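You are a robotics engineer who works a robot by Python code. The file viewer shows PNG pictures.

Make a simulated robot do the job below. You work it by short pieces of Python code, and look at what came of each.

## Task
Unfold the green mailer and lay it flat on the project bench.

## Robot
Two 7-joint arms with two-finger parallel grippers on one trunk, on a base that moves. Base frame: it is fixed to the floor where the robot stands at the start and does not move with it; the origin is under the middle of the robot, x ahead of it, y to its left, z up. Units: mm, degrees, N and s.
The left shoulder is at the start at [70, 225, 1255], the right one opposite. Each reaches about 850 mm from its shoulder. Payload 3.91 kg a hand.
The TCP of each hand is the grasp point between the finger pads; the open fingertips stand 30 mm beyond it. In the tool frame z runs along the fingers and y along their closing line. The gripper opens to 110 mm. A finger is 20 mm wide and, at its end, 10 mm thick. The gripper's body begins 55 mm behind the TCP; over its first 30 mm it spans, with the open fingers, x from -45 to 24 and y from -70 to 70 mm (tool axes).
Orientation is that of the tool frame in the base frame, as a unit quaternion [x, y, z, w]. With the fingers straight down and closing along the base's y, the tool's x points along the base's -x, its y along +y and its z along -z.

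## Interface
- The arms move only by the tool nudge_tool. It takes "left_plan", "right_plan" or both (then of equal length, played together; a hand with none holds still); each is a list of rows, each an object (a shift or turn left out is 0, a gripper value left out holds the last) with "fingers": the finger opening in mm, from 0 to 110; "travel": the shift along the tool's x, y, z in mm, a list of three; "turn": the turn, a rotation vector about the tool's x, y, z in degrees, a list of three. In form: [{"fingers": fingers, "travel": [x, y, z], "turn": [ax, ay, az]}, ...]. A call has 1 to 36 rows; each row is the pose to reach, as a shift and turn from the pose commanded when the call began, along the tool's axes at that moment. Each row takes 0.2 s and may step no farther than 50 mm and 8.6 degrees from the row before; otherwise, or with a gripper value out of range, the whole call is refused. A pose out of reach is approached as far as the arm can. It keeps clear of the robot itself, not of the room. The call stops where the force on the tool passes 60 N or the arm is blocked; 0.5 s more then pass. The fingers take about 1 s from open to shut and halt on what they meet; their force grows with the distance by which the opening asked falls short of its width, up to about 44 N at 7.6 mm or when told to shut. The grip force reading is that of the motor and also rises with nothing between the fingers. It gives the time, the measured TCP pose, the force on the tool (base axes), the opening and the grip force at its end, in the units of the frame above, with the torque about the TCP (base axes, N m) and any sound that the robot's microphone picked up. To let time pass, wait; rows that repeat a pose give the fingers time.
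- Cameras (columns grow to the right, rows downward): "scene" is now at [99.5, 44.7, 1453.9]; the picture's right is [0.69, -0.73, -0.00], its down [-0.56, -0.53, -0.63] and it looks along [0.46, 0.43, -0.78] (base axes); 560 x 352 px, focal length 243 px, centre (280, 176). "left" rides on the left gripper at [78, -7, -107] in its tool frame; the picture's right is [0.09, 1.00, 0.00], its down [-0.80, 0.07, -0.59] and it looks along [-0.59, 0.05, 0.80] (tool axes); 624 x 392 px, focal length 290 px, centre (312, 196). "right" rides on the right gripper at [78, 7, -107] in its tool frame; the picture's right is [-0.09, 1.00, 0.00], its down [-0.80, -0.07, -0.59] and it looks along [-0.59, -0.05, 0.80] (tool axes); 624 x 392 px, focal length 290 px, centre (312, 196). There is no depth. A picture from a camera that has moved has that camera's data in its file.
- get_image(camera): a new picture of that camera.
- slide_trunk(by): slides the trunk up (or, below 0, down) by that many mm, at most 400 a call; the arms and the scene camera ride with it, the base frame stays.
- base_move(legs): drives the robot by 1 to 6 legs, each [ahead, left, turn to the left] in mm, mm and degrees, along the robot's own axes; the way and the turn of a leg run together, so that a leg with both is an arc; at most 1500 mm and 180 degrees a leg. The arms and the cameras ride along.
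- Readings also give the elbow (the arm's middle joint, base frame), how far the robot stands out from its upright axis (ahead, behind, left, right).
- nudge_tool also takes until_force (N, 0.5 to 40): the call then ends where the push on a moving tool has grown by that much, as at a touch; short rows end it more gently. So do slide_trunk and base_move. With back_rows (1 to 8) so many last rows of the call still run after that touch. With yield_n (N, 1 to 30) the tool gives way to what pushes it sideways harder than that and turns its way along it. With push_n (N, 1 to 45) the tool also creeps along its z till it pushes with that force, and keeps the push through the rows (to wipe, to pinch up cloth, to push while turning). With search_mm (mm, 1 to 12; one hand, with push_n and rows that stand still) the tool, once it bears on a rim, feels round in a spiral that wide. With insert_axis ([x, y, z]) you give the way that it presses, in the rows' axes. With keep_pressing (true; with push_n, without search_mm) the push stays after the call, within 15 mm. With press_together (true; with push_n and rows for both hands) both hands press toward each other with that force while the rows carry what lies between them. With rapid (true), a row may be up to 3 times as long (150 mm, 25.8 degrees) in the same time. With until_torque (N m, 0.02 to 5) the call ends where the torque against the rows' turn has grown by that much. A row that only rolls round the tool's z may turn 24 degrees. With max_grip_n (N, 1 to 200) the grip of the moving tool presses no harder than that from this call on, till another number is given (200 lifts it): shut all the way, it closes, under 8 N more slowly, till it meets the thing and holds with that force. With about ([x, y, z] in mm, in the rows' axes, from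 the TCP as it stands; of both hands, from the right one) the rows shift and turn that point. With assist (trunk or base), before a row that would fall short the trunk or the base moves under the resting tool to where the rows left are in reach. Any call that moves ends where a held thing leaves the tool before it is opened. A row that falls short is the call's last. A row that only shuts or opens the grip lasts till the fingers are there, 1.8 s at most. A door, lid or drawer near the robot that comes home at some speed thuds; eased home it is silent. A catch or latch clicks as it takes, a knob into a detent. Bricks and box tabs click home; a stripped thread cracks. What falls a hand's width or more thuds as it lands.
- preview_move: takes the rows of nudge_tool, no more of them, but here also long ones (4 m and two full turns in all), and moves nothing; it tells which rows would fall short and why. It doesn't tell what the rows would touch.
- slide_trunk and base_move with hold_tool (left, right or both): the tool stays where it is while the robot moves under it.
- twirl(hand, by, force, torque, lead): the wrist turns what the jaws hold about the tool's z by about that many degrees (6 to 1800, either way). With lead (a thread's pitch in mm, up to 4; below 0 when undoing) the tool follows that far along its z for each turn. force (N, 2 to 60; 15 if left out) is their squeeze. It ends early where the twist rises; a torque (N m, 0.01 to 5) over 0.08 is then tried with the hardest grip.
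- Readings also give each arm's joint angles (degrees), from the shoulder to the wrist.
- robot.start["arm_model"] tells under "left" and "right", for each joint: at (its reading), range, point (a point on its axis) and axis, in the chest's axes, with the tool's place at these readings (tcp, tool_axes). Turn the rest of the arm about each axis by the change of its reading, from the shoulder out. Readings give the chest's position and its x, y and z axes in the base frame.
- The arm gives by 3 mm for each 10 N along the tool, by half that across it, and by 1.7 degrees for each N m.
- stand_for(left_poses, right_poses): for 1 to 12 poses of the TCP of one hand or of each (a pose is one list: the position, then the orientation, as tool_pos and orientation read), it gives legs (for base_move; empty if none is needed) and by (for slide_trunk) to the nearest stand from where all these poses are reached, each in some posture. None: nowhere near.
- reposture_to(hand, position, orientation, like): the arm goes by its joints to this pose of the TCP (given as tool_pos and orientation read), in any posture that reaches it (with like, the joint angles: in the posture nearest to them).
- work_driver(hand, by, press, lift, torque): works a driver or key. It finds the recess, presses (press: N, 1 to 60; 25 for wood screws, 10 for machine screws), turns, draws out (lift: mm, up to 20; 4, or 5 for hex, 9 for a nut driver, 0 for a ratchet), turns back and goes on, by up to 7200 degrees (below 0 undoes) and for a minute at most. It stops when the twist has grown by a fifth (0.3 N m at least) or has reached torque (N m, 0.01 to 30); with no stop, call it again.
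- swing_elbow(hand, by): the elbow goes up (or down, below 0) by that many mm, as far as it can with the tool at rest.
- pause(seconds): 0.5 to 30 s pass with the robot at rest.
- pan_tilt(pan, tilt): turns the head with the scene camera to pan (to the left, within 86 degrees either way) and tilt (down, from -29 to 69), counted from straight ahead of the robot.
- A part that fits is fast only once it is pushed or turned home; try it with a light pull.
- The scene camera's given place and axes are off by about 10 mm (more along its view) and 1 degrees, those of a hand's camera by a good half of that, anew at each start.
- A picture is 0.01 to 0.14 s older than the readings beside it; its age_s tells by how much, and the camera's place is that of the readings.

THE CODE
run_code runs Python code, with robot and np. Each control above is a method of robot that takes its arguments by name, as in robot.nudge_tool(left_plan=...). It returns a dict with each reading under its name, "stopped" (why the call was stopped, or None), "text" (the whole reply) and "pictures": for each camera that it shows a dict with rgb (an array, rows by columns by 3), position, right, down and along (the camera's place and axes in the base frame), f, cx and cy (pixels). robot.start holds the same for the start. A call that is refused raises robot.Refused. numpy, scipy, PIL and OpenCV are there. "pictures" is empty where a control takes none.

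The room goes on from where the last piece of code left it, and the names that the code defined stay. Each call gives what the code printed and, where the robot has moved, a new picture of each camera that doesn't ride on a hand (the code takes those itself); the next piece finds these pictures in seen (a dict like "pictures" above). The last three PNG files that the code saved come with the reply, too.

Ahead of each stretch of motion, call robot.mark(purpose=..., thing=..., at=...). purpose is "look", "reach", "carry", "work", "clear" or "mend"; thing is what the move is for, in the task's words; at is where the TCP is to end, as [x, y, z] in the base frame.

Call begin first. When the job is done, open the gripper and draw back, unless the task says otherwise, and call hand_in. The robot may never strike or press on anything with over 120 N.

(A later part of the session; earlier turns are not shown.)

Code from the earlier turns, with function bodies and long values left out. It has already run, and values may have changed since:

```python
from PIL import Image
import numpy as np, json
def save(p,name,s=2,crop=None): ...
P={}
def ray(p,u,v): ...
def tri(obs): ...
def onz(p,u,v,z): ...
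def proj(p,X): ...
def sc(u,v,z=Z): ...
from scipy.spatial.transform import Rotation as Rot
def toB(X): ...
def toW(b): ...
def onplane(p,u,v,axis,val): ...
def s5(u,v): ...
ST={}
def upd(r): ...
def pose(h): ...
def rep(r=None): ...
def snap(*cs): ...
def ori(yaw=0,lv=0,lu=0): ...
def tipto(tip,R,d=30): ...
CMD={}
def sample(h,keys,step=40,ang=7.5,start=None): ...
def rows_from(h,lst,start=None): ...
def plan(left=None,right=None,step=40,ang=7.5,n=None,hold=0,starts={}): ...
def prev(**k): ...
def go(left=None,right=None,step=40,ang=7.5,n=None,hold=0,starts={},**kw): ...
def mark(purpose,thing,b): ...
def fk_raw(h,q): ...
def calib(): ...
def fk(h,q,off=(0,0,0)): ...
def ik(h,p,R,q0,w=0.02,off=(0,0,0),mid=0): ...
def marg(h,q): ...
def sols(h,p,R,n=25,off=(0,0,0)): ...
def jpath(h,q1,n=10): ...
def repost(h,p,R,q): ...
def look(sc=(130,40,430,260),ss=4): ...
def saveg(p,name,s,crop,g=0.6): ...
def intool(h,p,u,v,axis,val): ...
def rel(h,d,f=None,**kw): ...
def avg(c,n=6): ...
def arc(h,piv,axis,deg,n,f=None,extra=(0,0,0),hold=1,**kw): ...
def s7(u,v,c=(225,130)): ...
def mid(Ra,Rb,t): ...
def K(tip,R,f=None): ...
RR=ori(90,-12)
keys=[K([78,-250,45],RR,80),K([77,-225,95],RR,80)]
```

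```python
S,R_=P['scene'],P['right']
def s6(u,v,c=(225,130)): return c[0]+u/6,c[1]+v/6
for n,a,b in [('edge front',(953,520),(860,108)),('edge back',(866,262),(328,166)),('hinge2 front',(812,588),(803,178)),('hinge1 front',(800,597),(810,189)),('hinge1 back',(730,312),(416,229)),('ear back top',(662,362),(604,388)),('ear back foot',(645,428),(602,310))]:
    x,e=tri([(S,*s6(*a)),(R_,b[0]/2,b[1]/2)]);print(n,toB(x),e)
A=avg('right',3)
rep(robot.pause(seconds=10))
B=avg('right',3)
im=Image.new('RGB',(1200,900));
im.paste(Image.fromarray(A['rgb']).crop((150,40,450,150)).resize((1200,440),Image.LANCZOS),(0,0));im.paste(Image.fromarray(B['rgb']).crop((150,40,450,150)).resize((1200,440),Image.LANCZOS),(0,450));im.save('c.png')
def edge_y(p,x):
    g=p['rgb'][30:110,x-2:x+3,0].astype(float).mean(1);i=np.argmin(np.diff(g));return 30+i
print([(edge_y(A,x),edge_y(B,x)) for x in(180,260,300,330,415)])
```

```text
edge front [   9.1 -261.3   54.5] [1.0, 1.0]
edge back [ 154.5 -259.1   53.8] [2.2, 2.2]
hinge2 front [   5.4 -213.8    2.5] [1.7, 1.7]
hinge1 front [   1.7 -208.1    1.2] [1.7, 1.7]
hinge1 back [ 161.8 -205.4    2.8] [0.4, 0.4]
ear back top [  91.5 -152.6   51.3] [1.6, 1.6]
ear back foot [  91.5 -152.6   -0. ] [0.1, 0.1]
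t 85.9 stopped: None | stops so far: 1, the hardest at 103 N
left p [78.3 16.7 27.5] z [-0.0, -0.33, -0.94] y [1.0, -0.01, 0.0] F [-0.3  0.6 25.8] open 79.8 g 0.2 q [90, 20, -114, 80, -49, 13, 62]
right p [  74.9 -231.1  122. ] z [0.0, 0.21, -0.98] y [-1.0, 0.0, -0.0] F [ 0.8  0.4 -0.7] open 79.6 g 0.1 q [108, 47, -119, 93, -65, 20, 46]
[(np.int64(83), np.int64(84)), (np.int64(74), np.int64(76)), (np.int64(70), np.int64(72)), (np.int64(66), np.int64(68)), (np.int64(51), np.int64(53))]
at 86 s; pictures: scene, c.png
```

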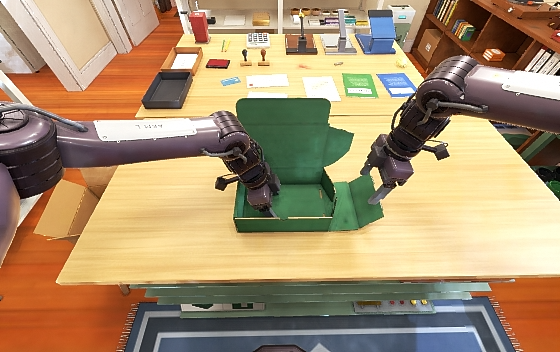

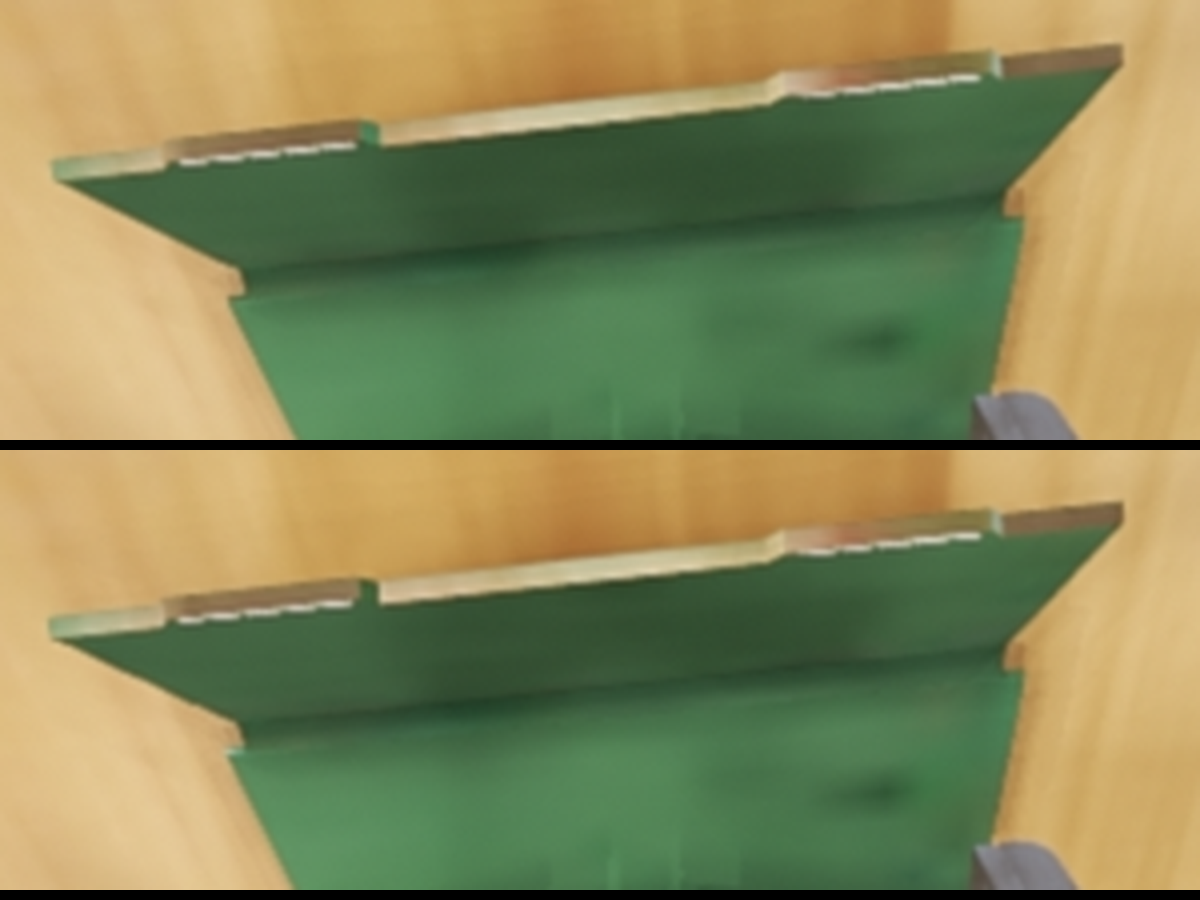

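```python
calib()
def chain(h,items):
    q=np.array(ST[h+'_joint angles'])
    for tip,R in items:
        q,e=ik(h,tipto(tip,R),R,q,0.02,mid=2);pts=fk(h,q)[2];print(h,tip,np.round(q).astype(int),round(e,1),'wrist',pts[4],'elbow',pts[3])
chain('right',[([78,-150,300],ori(0,-12)),([78,-141,250],ori(0,-8)),([78,-175,235],ori(0,-50)),([78,-190,195],ori(0,-99)),([78,-207,155],ori(0,-99))])
chain('left',[([76,101,100],ori(0,0)),([76,101,25],ori(0,0)),([76,121,30],ori(0,38))])
```

```text
right [78, -150, 300] [ 134   32 -121   87  -76   44  144] 0.0 wrist [  35.9 -177.4  574.4] elbow [-176.5 -368.4  571.1]
right [78, -141, 250] [ 130   29 -123   91  -71   38  149] 0.0 wrist [  37.9 -156.5  529.4] elbow [-161.8 -358.2  561.6]
right [78, -175, 235] [ 106   62 -104   92  -56   48  137] 0.0 wrist [  37.3 -357.5  437.8] elbow [-220.4 -480.6  434.5]
right [78, -190, 195] [ 47  57 -57  72 -44  78 122] 0.0 wrist [  38.7 -432.8  219.2] elbow [-237.8 -467.4  282. ]
right [78, -207, 155] [ 51  55 -68  64 -43  84 117] 0.0 wrist [  44.4 -442.3  185.3] elbow [-223.3 -459.3  283.2]
left [76, 101, 100] [ 106   21 -115   87  -72   16  154] 0.0 wrist [ 57.2  91.9 391.9] elbow [-100.1  317.3  469.9]
left [76, 101, 25] [  96   20 -115   82  -68    9  152] 0.0 wrist [ 66.   95.7 319. ] elbow [-90.1 312.4 420.4]
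left [76, 121, 30] [ 78  49 -96  86 -51  23 130] 0.0 wrist [ 56.9 281.  271.5] elbow [-169.3  436.4  350.8]
at 86 s; pictures: none, as the robot has not moved
```

```python
pl,Rl=pose('left');pr,Rr=pose('right')
stL=(np.array([78.7,18.4,15.6]),Rl)
R0=ori(0,0);R1=ori(0,-12)
kl=[K([77,14,55],mid(Rl,R0,.08),80),K([76,45,98],mid(Rl,R0,.45),60),K([76,101,100],R0,40),K([76,101,86],R0,40)]
kr=[K([76,-215,170],mid(Rr,R1,.35),60),K([76,-165,300],R1,46)]
prev(left=kl,right=kr,starts={'left':stL})
mark('reach','left side wall of the green mailer',kl[-1][0])
go(left=kl,right=kr,step=25,ang=7,starts={'left':stL})
snap('scene','left');save(P['left'],'l.png');save(P['scene'],'s.png',5,(180,100,420,260))
```

```text
every row is in reach
t 90.7 stopped: None | left joints allow a turn about the tool's z of: [340.0, -20.0] right joints allow a turn about the tool's z of: [30.0, -330.0] stops so far: 1, the hardest at 103 N
left p [ 74.9 100.6 115.2] z [-0.0, 0.01, -1.0] y [-0.0, 1.0, 0.01] F [ 0.4 -0.4 -0.2] open 39.6 g 0.1 q [105, 22, -114, 87, -73, 14, 155]
right p [  76.8 -171.7  328.2] z [0.0, 0.21, -0.98] y [-0.0, 0.98, 0.21] F [ 0.   0.  -0.1] open 45.9 g 0.0 q [136, 34, -123, 89, -76, 44, 143]
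at 91 s; pictures: scene, l.png, s.png
```

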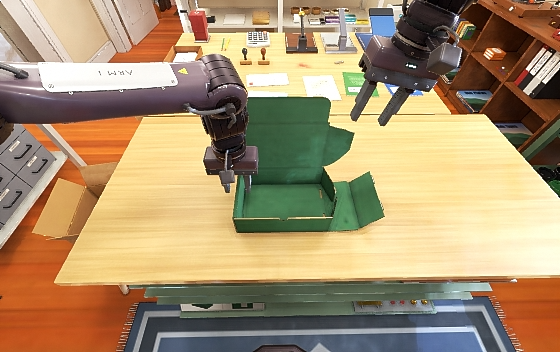

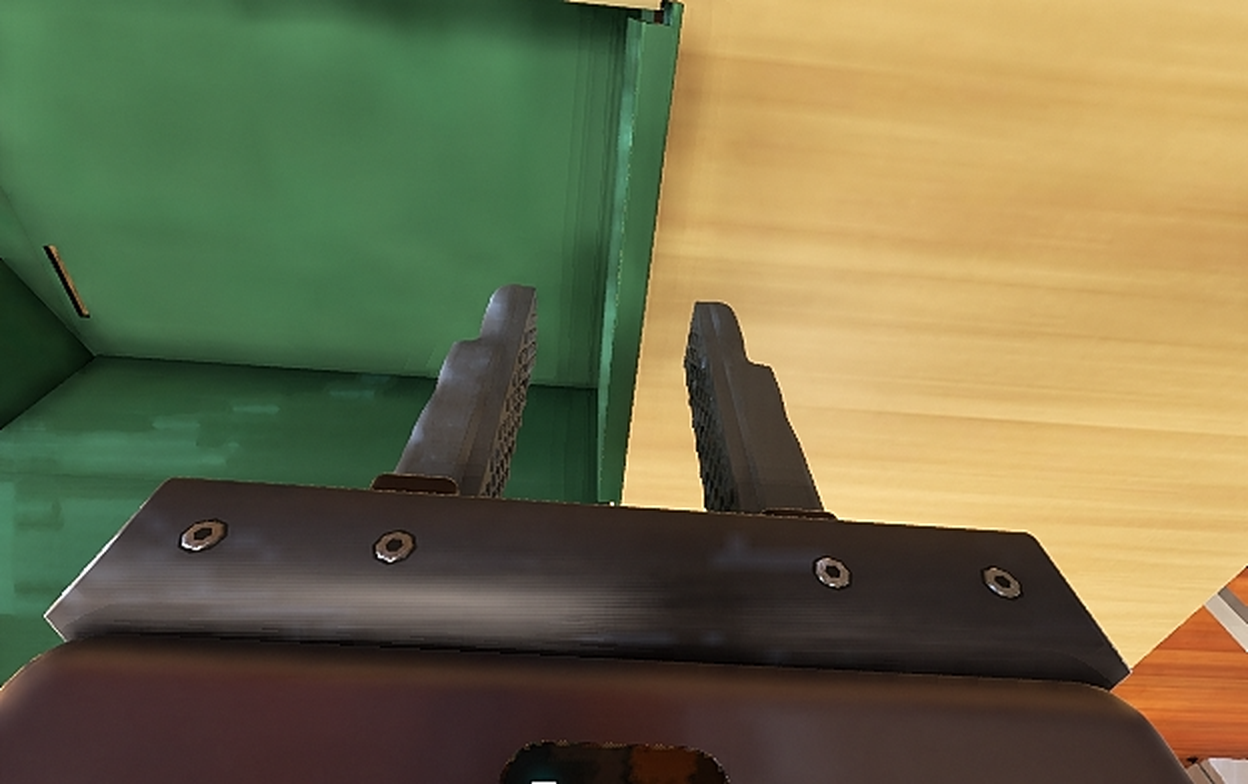

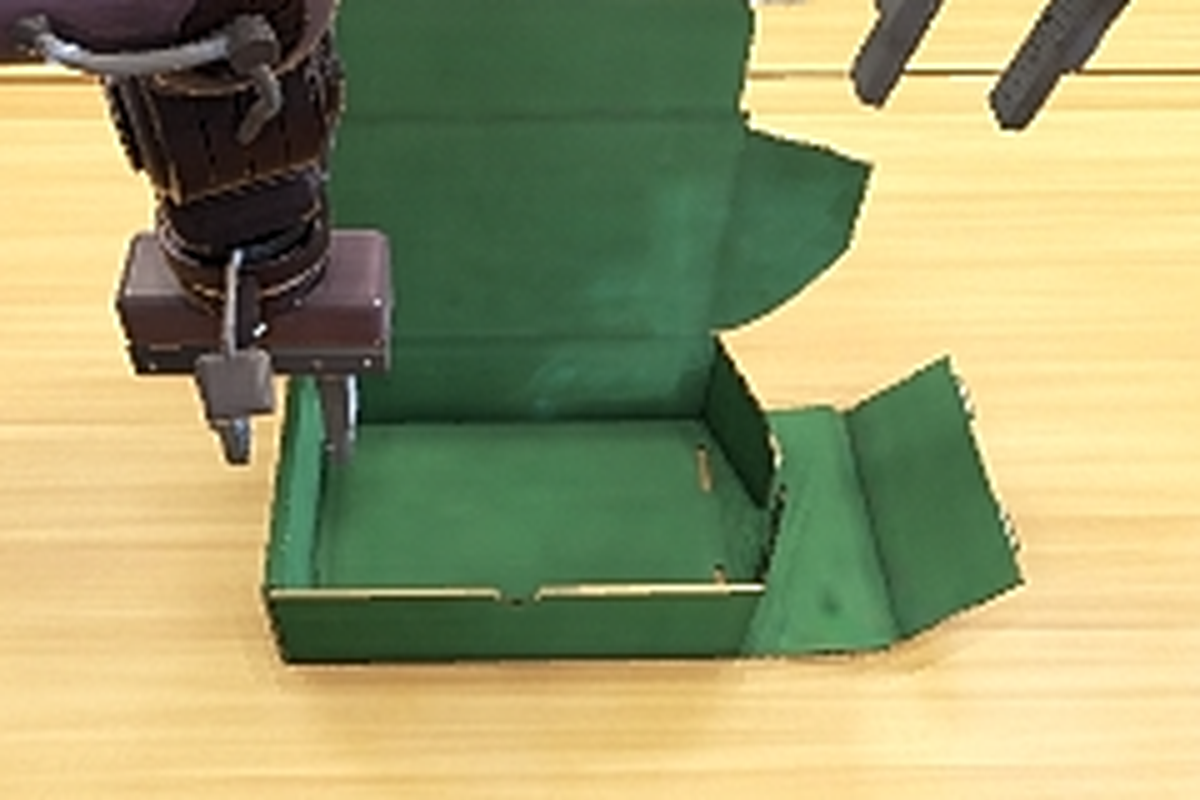

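```python
L=P['left']
w=[onplane(L,x/2,y/2,2,70) for x,y in[(637,25),(681,25),(616,330),(644,330),(606,480),(624,480)]];print(w)
bias=(intool('left',L,535/2,287/2,0,10)+intool('left',L,696/2,303/2,0,10))/2;print('bias',bias)
VL=(w[2][1]+w[3][1])/2-bias[1];print(VL)
mark('reach','left side wall of the green mailer',[78,VL,55])
go(left=[K([77,VL,70],R0,36),K([78,VL,25],R0,22)],step=20)
rel('left',[0,0,0],0,n=1,hold=1,max_grip_n=35)
p,R=pose('left');PL=np.array([78,p[1]+5.5,-6]);print(PL)
```

```text
[array([ 8.4, 98.5, 70. ]), array([  7.5, 108.2,  70. ]), array([ 86.1, 100.4,  70. ]), array([ 85.4, 108.8,  70. ]), array([148.9, 102. ,  70. ]), array([148.4, 108.5,  70. ])]
bias [10.  -2.2 25.7]
106.76235428901768
t 91.9 stopped: None | left joints allow a turn about the tool's z of: [340.0, -20.0] stops so far: 1, the hardest at 103 N
left p [ 78.6 106.9  56.3] z [-0.01, 0.0, -1.0] y [-0.0, 1.0, 0.0] F [0.  0.5 0. ] open 21.8 g 0.1 q [99, 21, -117, 84, -67, 10, 153]
right p [  77.2 -171.8  328.2] z [0.0, 0.21, -0.98] y [-0.0, 0.98, 0.21] F [ 0.2  0.6 -0.1] open 45.9 g 0.2 q [136, 34, -123, 89, -75, 44, 143]
t 93.6 stopped: None | left joints allow a turn about the tool's z of: [340.0, -20.0] stops so far: 1, the hardest at 103 N
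left p [ 79.2 108.7  55.7] z [0.0, 0.0, -1.0] y [-0.0, 1.0, 0.0] F [-0.1 -0.1  1.5] open 8.8 g 31.5 q [99, 21, -117, 84, -67, 10, 153]
right p [  76.9 -171.7  328.3] z [0.0, 0.21, -0.98] y [-0.0, 0.98, 0.21] F [-0.8  0.5  0. ] open 45.9 g 0.0 q [136, 34, -123, 89, -75, 44, 143]
[ 78.  114.2  -6. ]
at 94 s; pictures: scene
```

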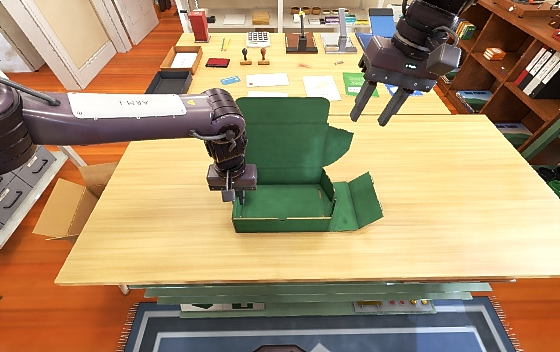

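```python
p,R=pose('left');keys=[]
for i in range(1,10):
    Q=Rot.from_rotvec([-np.radians(38*i/9),0,0]);keys.append((PL+Q.apply(p-PL)+[0,0,min(6,3*i)],Q*R,0))
mark('work','green mailer',keys[-1][0])
go(left=keys,n=10,hold=1)
look((130,40,430,260),4)
```

```text
t 96.6 stopped: None | left joints allow a turn about the tool's z of: [320.0, -40.0] stops so far: 1, the hardest at 103 N
left p [ 78.5 147.8  51.6] z [-0.0, -0.61, -0.79] y [-0.0, 0.79, -0.61] F [ 0.9  0.3 -0.1] open 8.8 g 31.7 q [87, 48, -110, 88, -41, 27, 136]
right p [  76.6 -170.3  329.2] z [0.0, 0.21, -0.98] y [-0.0, 0.98, 0.21] F [ 0.6 -0.3  0.5] open 45.9 g 0.1 q [136, 34, -123, 89, -75, 44, 143]
at 97 s; pictures: scene, s.png, l.png, r.png
```

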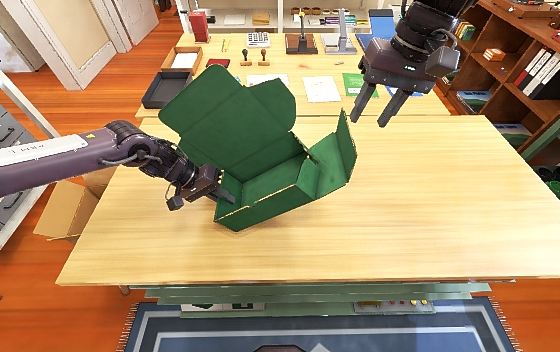

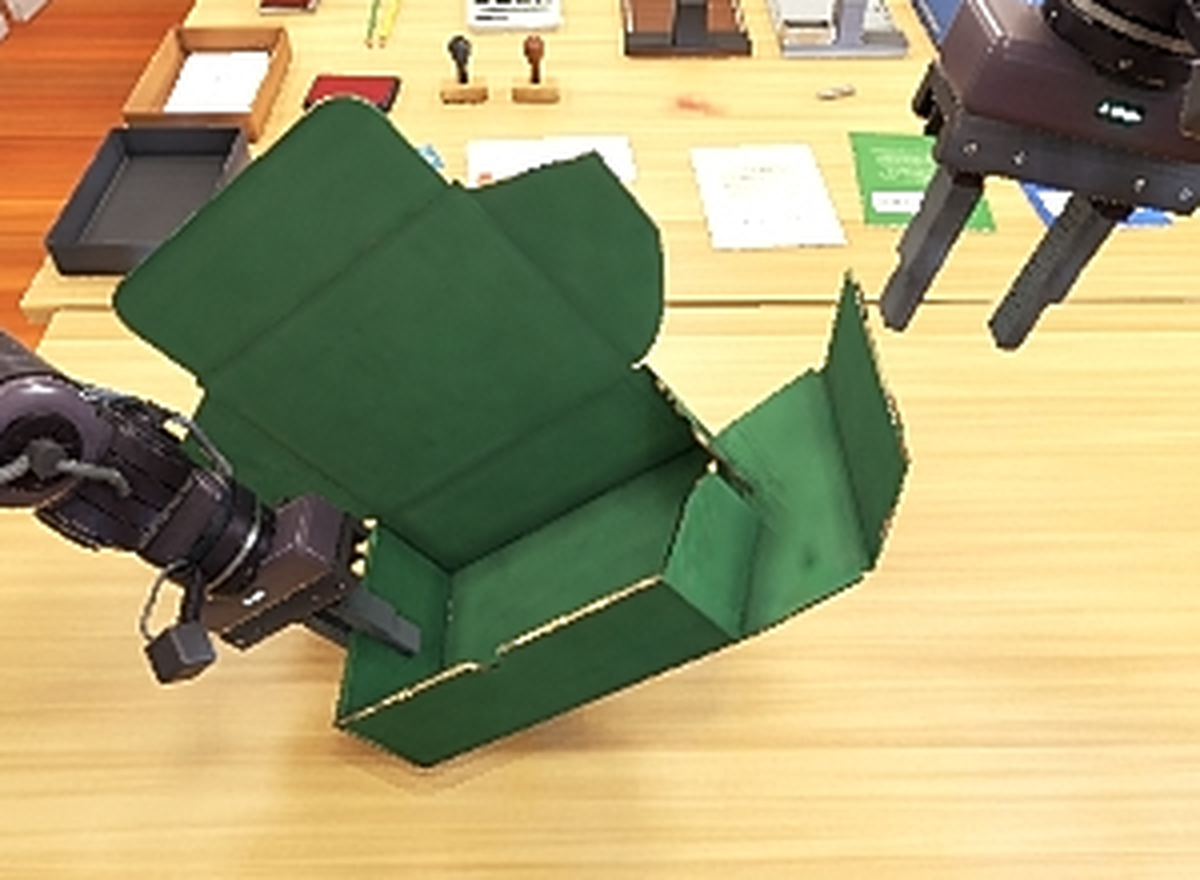

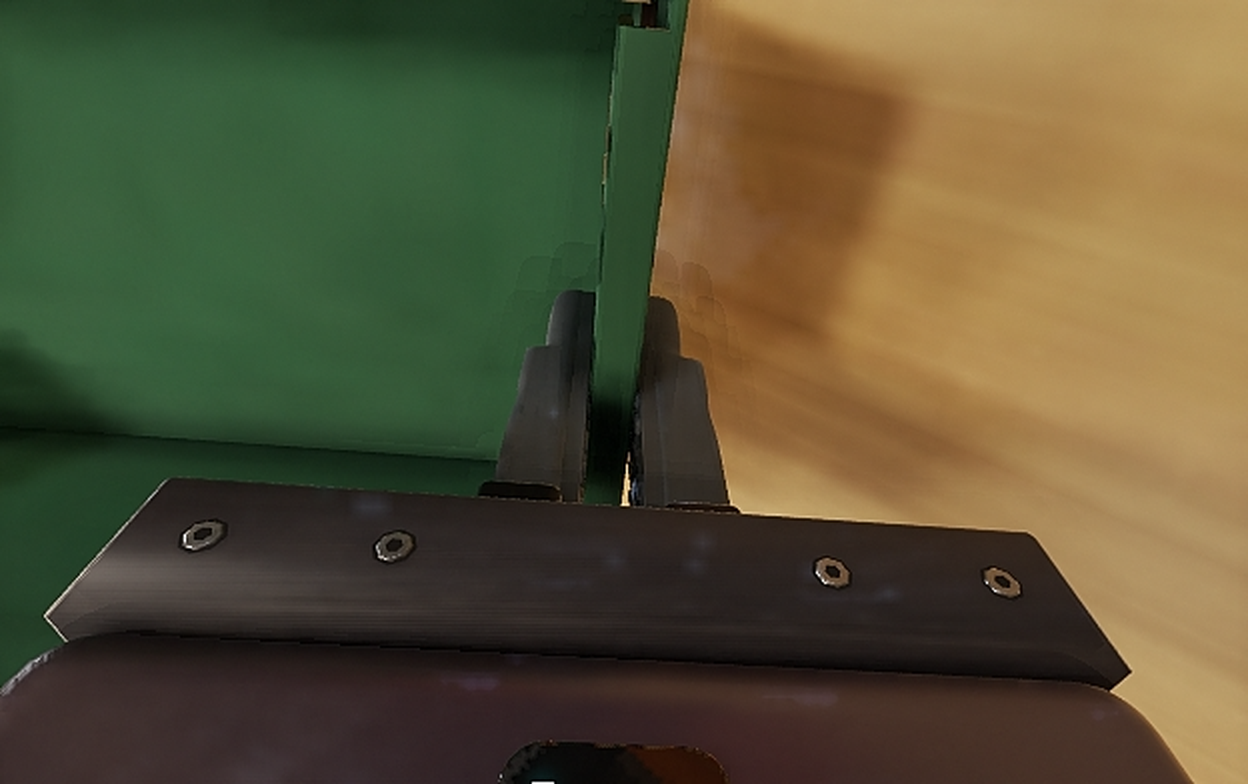

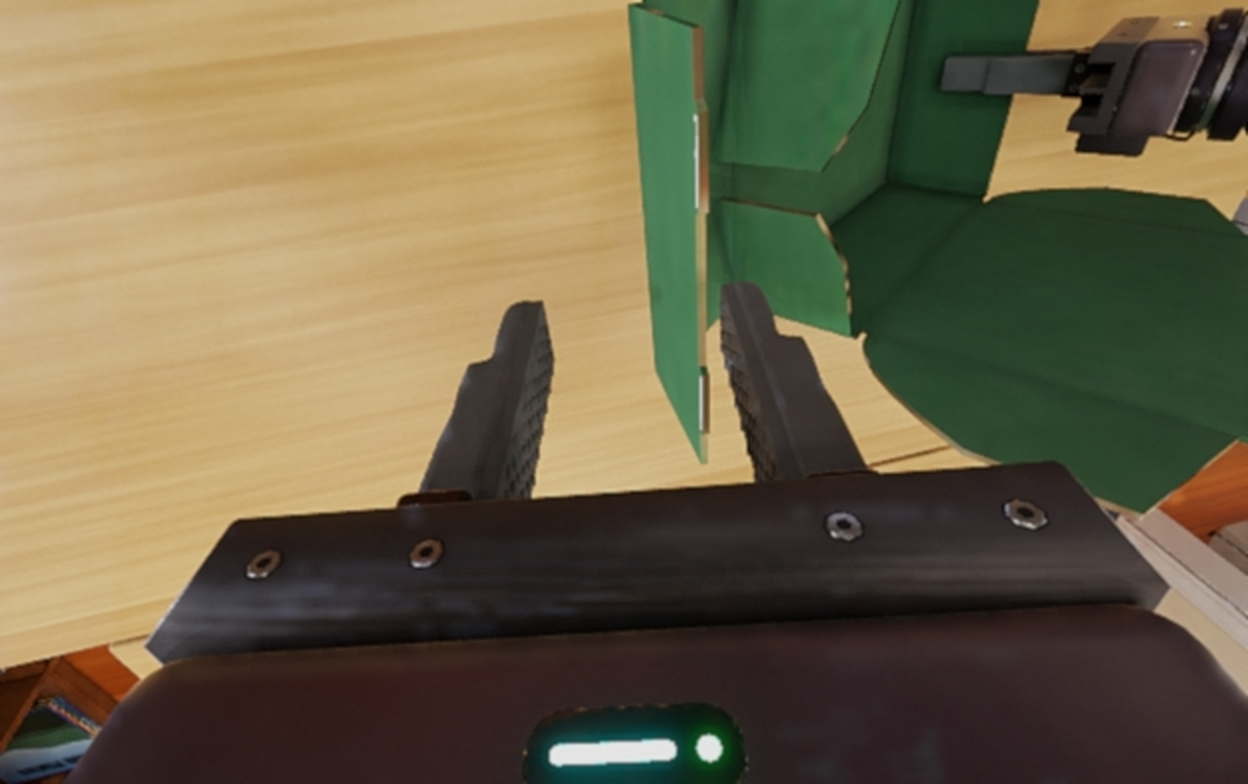

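```python
S,R_=P['scene'],P['right']
def s4(u,v,c=(130,40)): return c[0]+u/4,c[1]+v/4
for n,a,b in [('edge front',(907,463),(697,27)),('edge back',(850,270),(703,461)),('A front',(875,567),(631,5)),('A back',(826,370),(655,370)),('ear root back top',(645,367),(853,335))]:
    x,e=tri([(S,*s4(*a)),(R_,b[0]/2,b[1]/2)]);print(n,toB(x),e,onplane(S,*s4(*a),0,8 if 'front' in n else 154))
for n,a,u in [('B front',(740,636),3),('left bottom',(425,766),3),('B back inner',(703,447),155),('h1 back',(815,368),161),('h1 front',(866,572),2)]: print(n,onplane(S,*s4(*a),0,u))
```

```text
edge front [  12.4 -137.4  273.7] [2.7, 2.7] [   8.  -138.2  275.7]
edge back [ 157.1 -135.9  276.8] [0.9, 0.9] [ 154.  -135.4  277.9]
A front [   9.9 -137.8  200. ] [3.2, 3.2] [   8.  -140.2  199.4]
A back [ 162.9 -136.4  201.3] [1.5, 1.5] [ 154.  -134.9  207.2]
ear root back top [169.1 -25.9 197.2] [0.4, 0.4] [154.  -25.2 209.3]
B front [  3.  -76.3 143.7]
left bottom [  3.  120.8 -13.1]
B back inner [155.  -65.9 140.9]
h1 back [ 161.  -129.9  202.8]
h1 front [   2.  -133.8  202.9]
at 97 s; pictures: none, as the robot has not moved
```

```python
mark('reach','inner right wall of the green mailer',[82,-136.5,275])
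go(right=[K([81,-140,290],ori(0,-3),36),K([82,-136.7,268],R0,26),K([82,-136.7,245],R0,14)],step=18)
rel('right',[0,0,0],0,n=1,hold=1,max_grip_n=15)
def flap(B,phi,psi,sgn,d=42,u=82):
    "tip and orientation for a pinch on the inner wall; sgn -1 right, +1 left"
    e=lambda a:np.array([sgn*np.cos(np.radians(a)),np.sin(np.radians(a))])
    t=np.array(B)+73*e(phi)+7*e((phi+psi)/2)+d*e(psi)
    return np.array([u,t[0],t[1]]),ori(0,sgn*(90-psi))
p,R=pose('right');tip=p+R.apply([0,0,30])
t0,_=flap((0,0),41.6,90,-1);BR=tip[1:]-t0[1:];UR=tip[0];print(tip,BR)
path1=[(41.6-2.6*s,90-106*s) for s in np.linspace(0,1,16)[1:]]
keys=[K(*flap(BR,a,b,-1,u=UR),0) for a,b in path1]
prev(right=keys)
snap('right');save(P['right'],'r.png')
```

```text
t 98.1 stopped: None | right joints allow a turn about the tool's z of: [20.0, -330.0] stops so far: 1, the hardest at 103 N
left p [ 78.3 147.9  51.7] z [-0.0, -0.61, -0.79] y [-0.0, 0.79, -0.61] F [-0.7  0.6 -2.1] open 8.8 g 30.8 q [88, 49, -110, 88, -42, 27, 136]
right p [  82.6 -136.8  275.8] z [-0.0, -0.0, -1.0] y [-0.0, 1.0, -0.0] F [-0.1  0.  -0.1] open 13.6 g 0.1 q [131, 22, -125, 88, -75, 38, 150]
t 100.8 stopped: None | right joints allow a turn about the tool's z of: [20.0, -330.0] stops so far: 1, the hardest at 103 N
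left p [ 78.4 147.7  51.9] z [-0.0, -0.61, -0.79] y [-0.0, 0.79, -0.61] F [-0.2 -0.3 -0.6] open 8.8 g 31.3 q [88, 49, -110, 88, -42, 27, 136]
right p [  82.4 -137.6  275. ] z [-0.01, 0.0, -1.0] y [-0.0, 1.0, 0.0] F [ 0.1  0.5 -0.5] open 2.7 g 15.3 q [131, 22, -125, 88, -74, 38, 150]
[  82.3 -137.5  245. ] [-80.  148.1]
every row is in reach
at 101 s; pictures: scene, r.png
```

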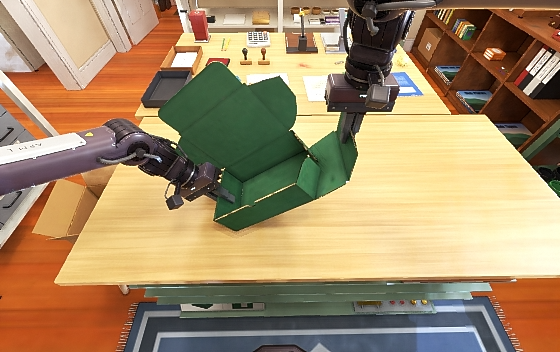

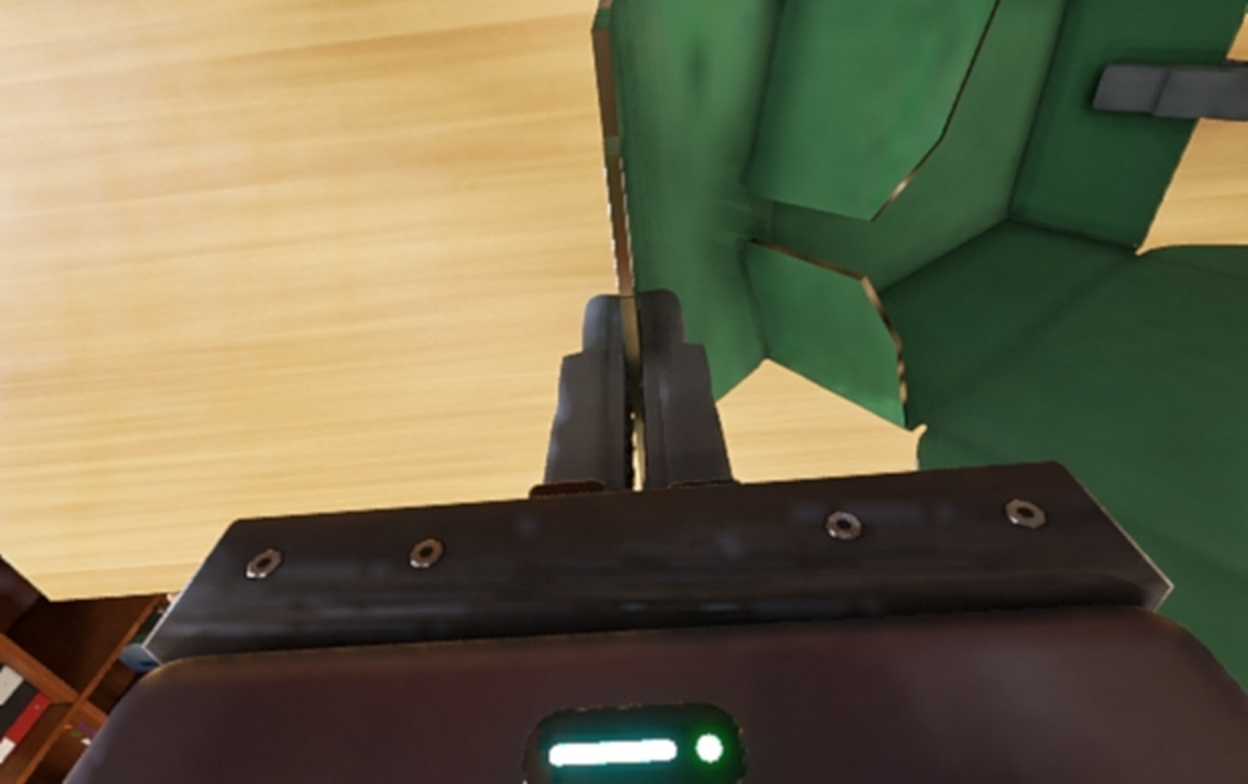

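```python
mark('work','right side wall of the green mailer',keys[-1][0])
go(right=keys,n=16,hold=1)
snap('scene','right');save(P['right'],'r.png');save(P['scene'],'s.png',5,(200,90,440,250))
```

```text
t 104.9 stopped: None | right joints allow a turn about the tool's z of: [90.0, -360.0] stops so far: 1, the hardest at 103 N
left p [ 79.2 146.5  51.8] z [0.0, -0.61, -0.79] y [-0.01, 0.79, -0.61] F [ 0.   0.4 -1.9] open 8.8 g 31.4 q [88, 49, -110, 88, -42, 27, 136]
right p [  83.5 -214.   176.7] z [-0.0, 0.96, 0.27] y [0.0, -0.27, 0.96] F [-0.3 -0.3  0.9] open 2.7 g 14.3 q [43, 56, -67, 73, 9, 83, 162]
at 105 s; pictures: scene, r.png, s.png
```

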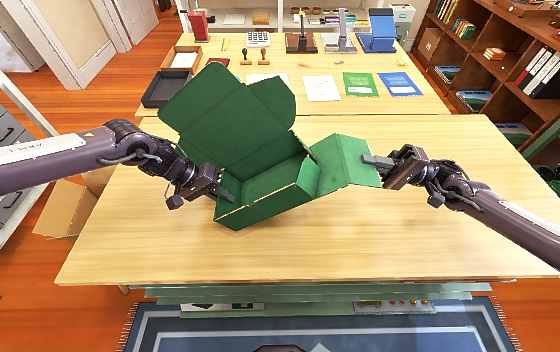

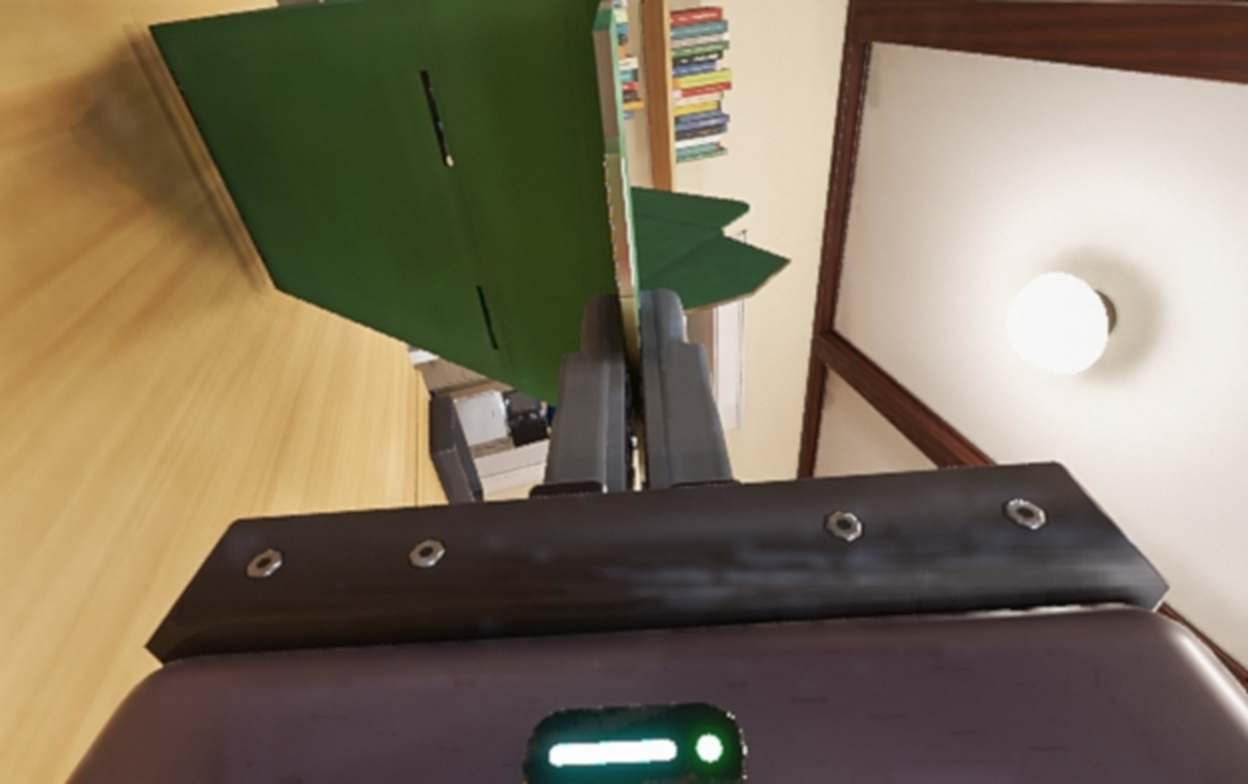

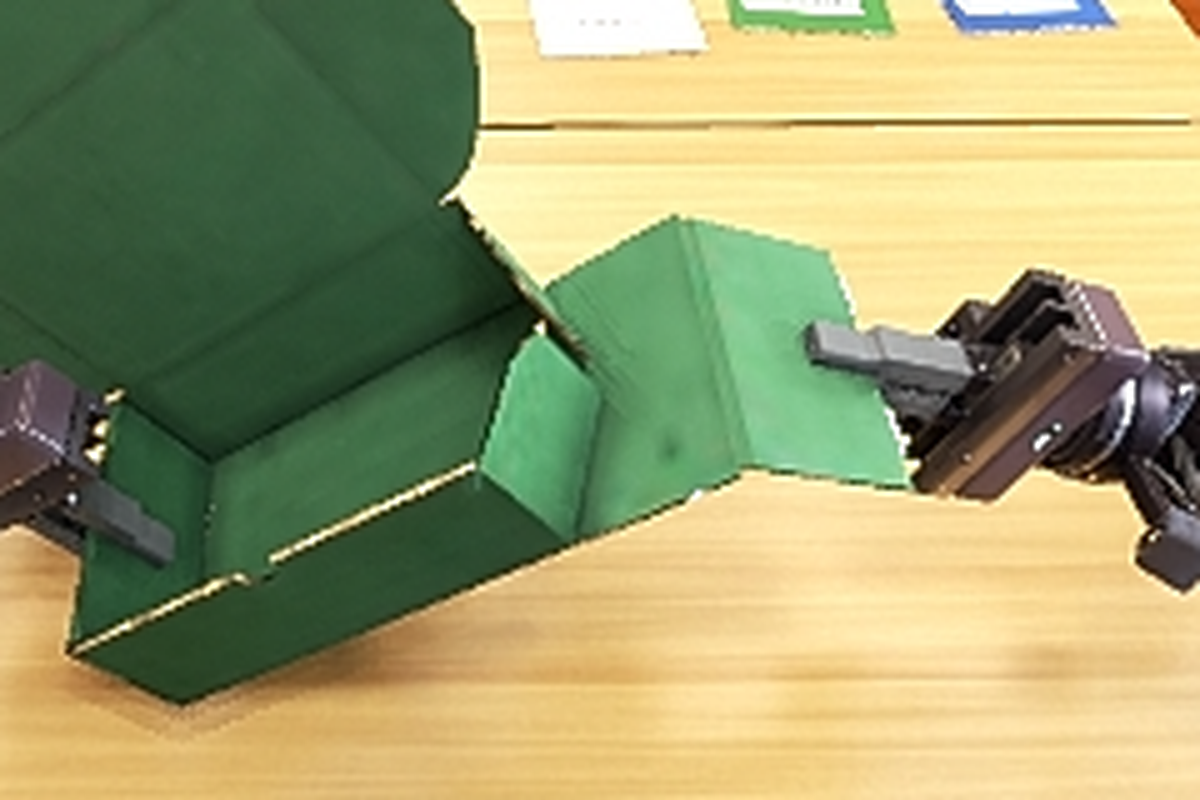

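```python
path2=[(39-29*s,-16+11*s) for s in np.linspace(0,1,6)[1:]]
keys=[K(*flap(BR,a,b,-1,u=UR),0) for a,b in path2]
mark('work','right side wall of the green mailer',keys[-1][0])
go(right=keys,n=5,hold=2)
snap('scene');save(P['scene'],'s0.png',5,(200,90,440,250))
path3=[(10+26*s,-5+40*s) for s in np.linspace(0,1,7)[1:]]
keys=[K(*flap(BR,a,b,-1,u=UR),0) for a,b in path3]
go(right=keys,n=7)
CMD['rightf']=44
p,R=pose('right');mark('clear','right side wall of the green mailer',p)
go(right=[(p,R,44)],n=1,hold=2,max_grip_n=200)
snap('scene','right');save(P['right'],'r.png');save(P['scene'],'s.png',5,(200,90,440,250))
```

```text
t 106.4 stopped: None | right joints allow a turn about the tool's z of: [90.0, -360.0] stops so far: 1, the hardest at 103 N
left p [ 79.2 146.3  52.2] z [0.0, -0.61, -0.79] y [-0.0, 0.79, -0.61] F [ 0.2  2.3 -2.2] open 8.8 g 31.0 q [88, 49, -110, 88, -42, 27, 136]
right p [  81.6 -231.4  152.9] z [-0.0, 1.0, 0.09] y [-0.01, -0.09, 1.0] F [ 0.7 -1.5  1.2] open 2.7 g 15.2 q [55, 60, -83, 72, 6, 80, 157]
t 108.3 stopped: None | right joints allow a turn about the tool's z of: [40.0, -330.0] stops so far: 1, the hardest at 103 N
left p [ 78.9 146.8  51.8] z [-0.0, -0.61, -0.79] y [-0.01, 0.79, -0.61] F [-0.7  1.6 -2.1] open 8.8 g 31.8 q [88, 49, -110, 88, -42, 27, 136]
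right p [  81.8 -202.8  237.9] z [0.0, 0.82, -0.58] y [0.01, 0.58, 0.82] F [ 0.4 -2.3  1.3] open 2.7 g 14.9 q [112, 63, -118, 93, -41, 53, 142]
t 109.6 stopped: None | right joints allow a turn about the tool's z of: [40.0, -330.0] stops so far: 1, the hardest at 103 N
left p [ 79. 146.  52.] z [-0.0, -0.61, -0.79] y [-0.0, 0.79, -0.61] F [ 0.2 -0.4 -0.8] open 8.8 g 31.2 q [88, 49, -110, 88, -42, 27, 136]
right p [  83.6 -202.9  238. ] z [0.0, 0.82, -0.58] y [0.0, 0.58, 0.82] F [-0.6 -0.2 -0.6] open 44.1 g 0.1 q [112, 63, -118, 93, -41, 53, 142]
at 110 s; pictures: scene, s0.png, r.png, s.png
```

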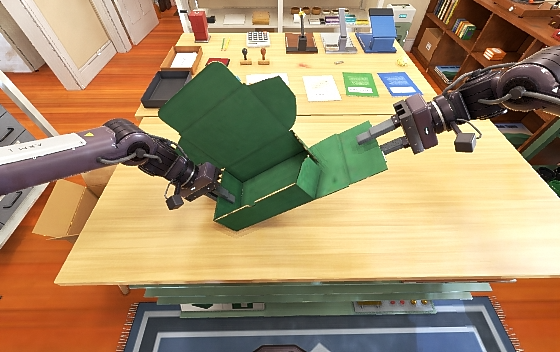

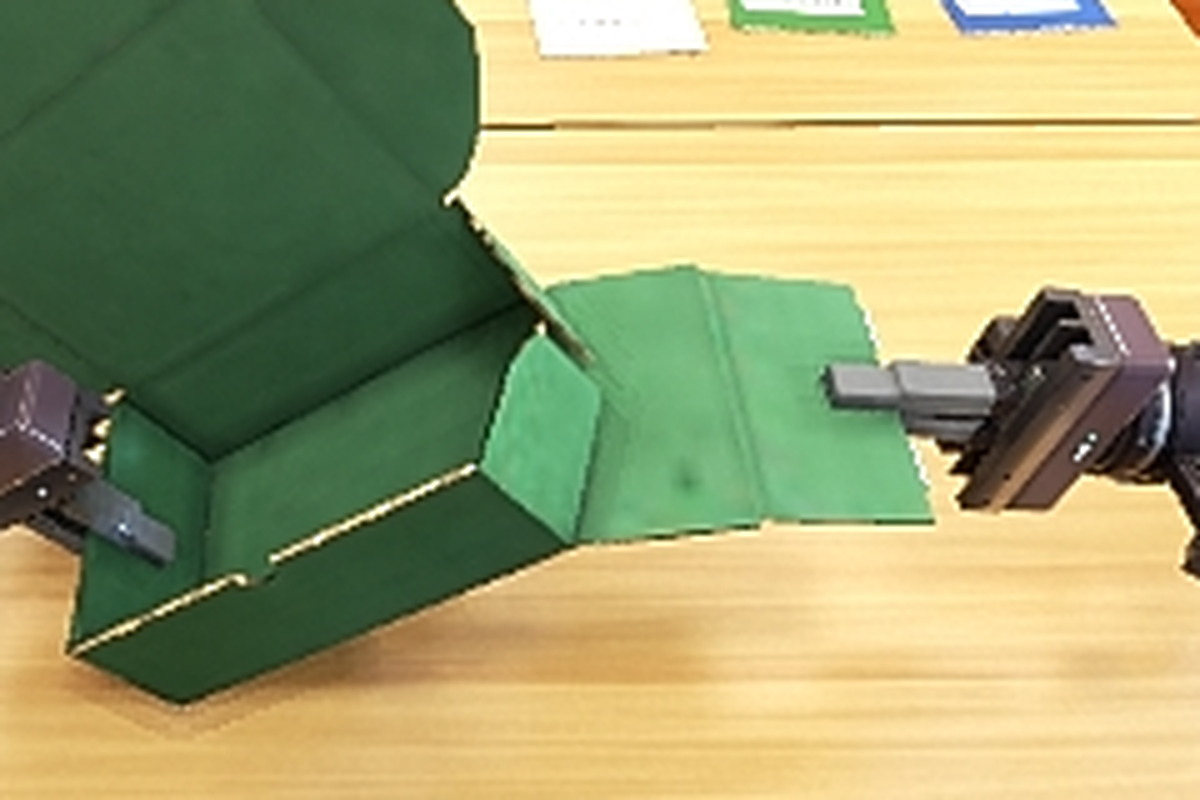

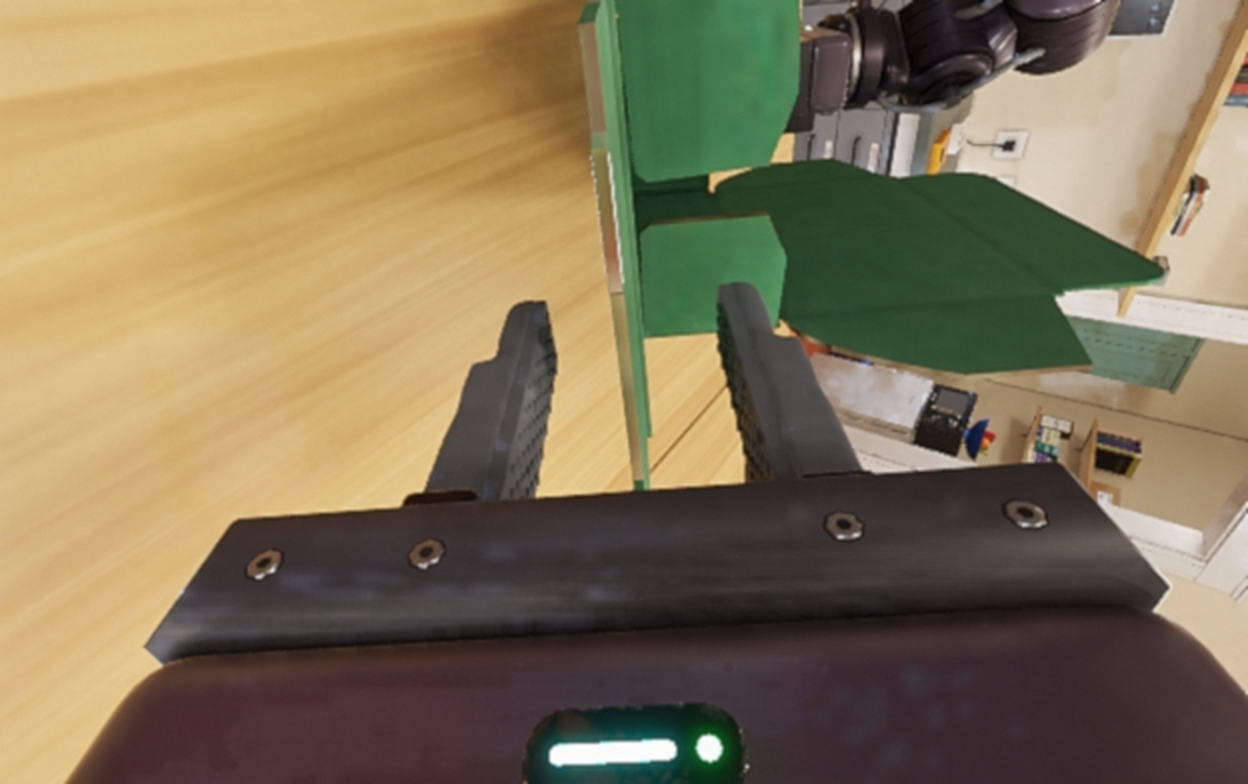

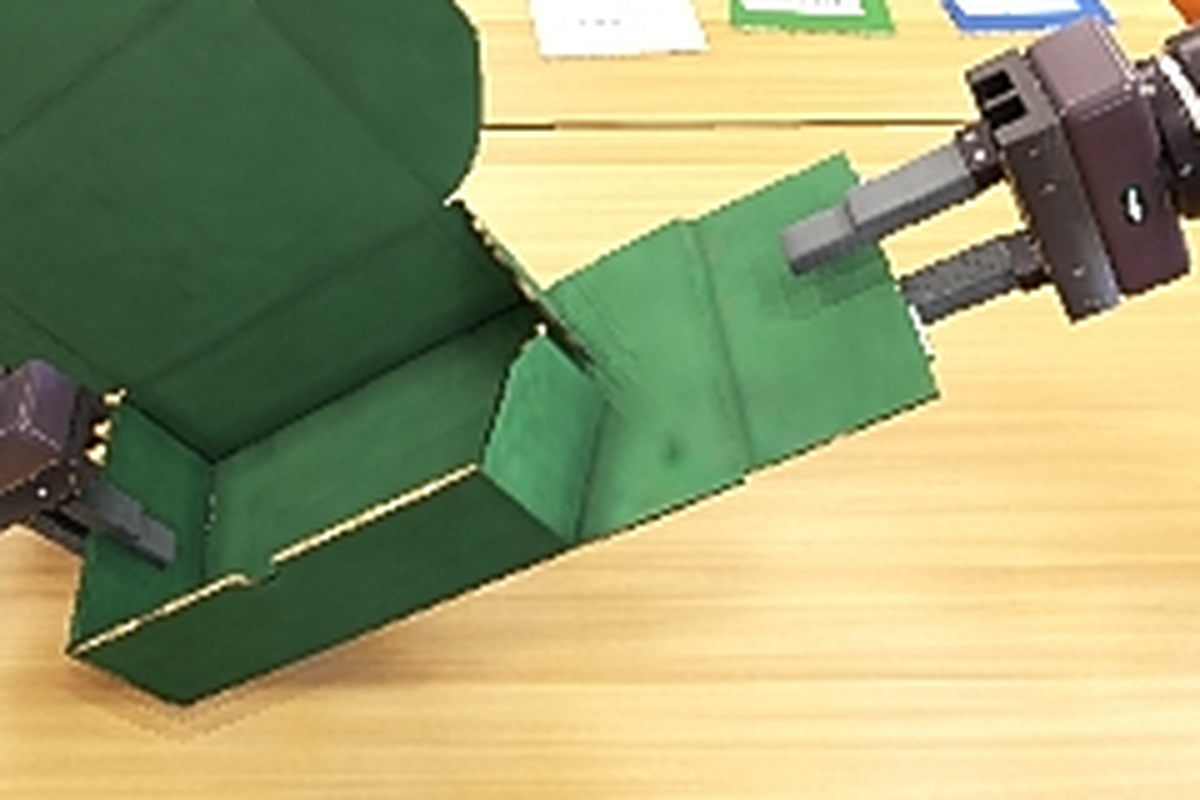

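```python
p,R=pose('right')
mark('clear','right side wall of the green mailer',p-R.apply([0,0,48]))
go(right=[(p-R.apply([0,0,48]),R,44)],n=2)
pr,Rr=pose('right');p,R=pose('left');RE=ori(90,-10)
p0=np.array([79,108.3,55.6]);kl=[]
for i in range(8,-1,-1):
    Q=Rot.from_rotvec([-np.radians(38*i/9),0,0]);kl.append((PL+Q.apply(p0-PL)+[0,0,min(6,3*i)],Q*R0,0))
kr=[K([80,-205,262],mid(Rr,RE,.3),46),K([80,-150,205],mid(Rr,RE,.7),50),K([80,-108,110],RE,50)]
prev(left=kl,right=kr)
mark('carry','green mailer',p0)
CMD['leftf']=0
go(left=kl,right=kr,step=25,ang=6,hold=1)
snap('scene','right');save(P['right'],'r.png');save(P['scene'],'s.png',5,(200,90,440,250))
```

```text
t 110.5 stopped: None | right joints allow a turn about the tool's z of: [40.0, -320.0] stops so far: 1, the hardest at 103 N
left p [ 77.5 145.8  52.1] z [-0.0, -0.61, -0.79] y [-0.0, 0.79, -0.61] F [-0.6 -0.2 -1.1] open 8.8 g 31.3 q [88, 49, -110, 88, -42, 27, 136]
right p [  82.5 -243.4  264.7] z [0.0, 0.82, -0.58] y [0.0, 0.58, 0.82] F [-0.3 -0.4  0.5] open 44.1 g 0.0 q [118, 64, -120, 89, -48, 59, 136]
every row is in reach
t 114.9 stopped: None | left joints allow a turn about the tool's z of: [340.0, -20.0] right joints allow a turn about the tool's z of: [110.0, -250.0] stops so far: 1, the hardest at 103 N
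left p [ 80.  109.2  56.7] z [0.01, -0.0, -1.0] y [0.0, 1.0, -0.0] F [-0.6 -0.6  0.9] open 8.8 g 30.8 q [98, 22, -116, 84, -67, 10, 152]
right p [  79.4 -110.5  140.8] z [-0.0, 0.17, -0.99] y [-1.0, -0.0, 0.0] F [ 0.1 -0.2 -0.2] open 50.3 g 0.1 q [117, 27, -127, 94, -54, 26, 68]
at 115 s; pictures: scene, r.png, s.png
```

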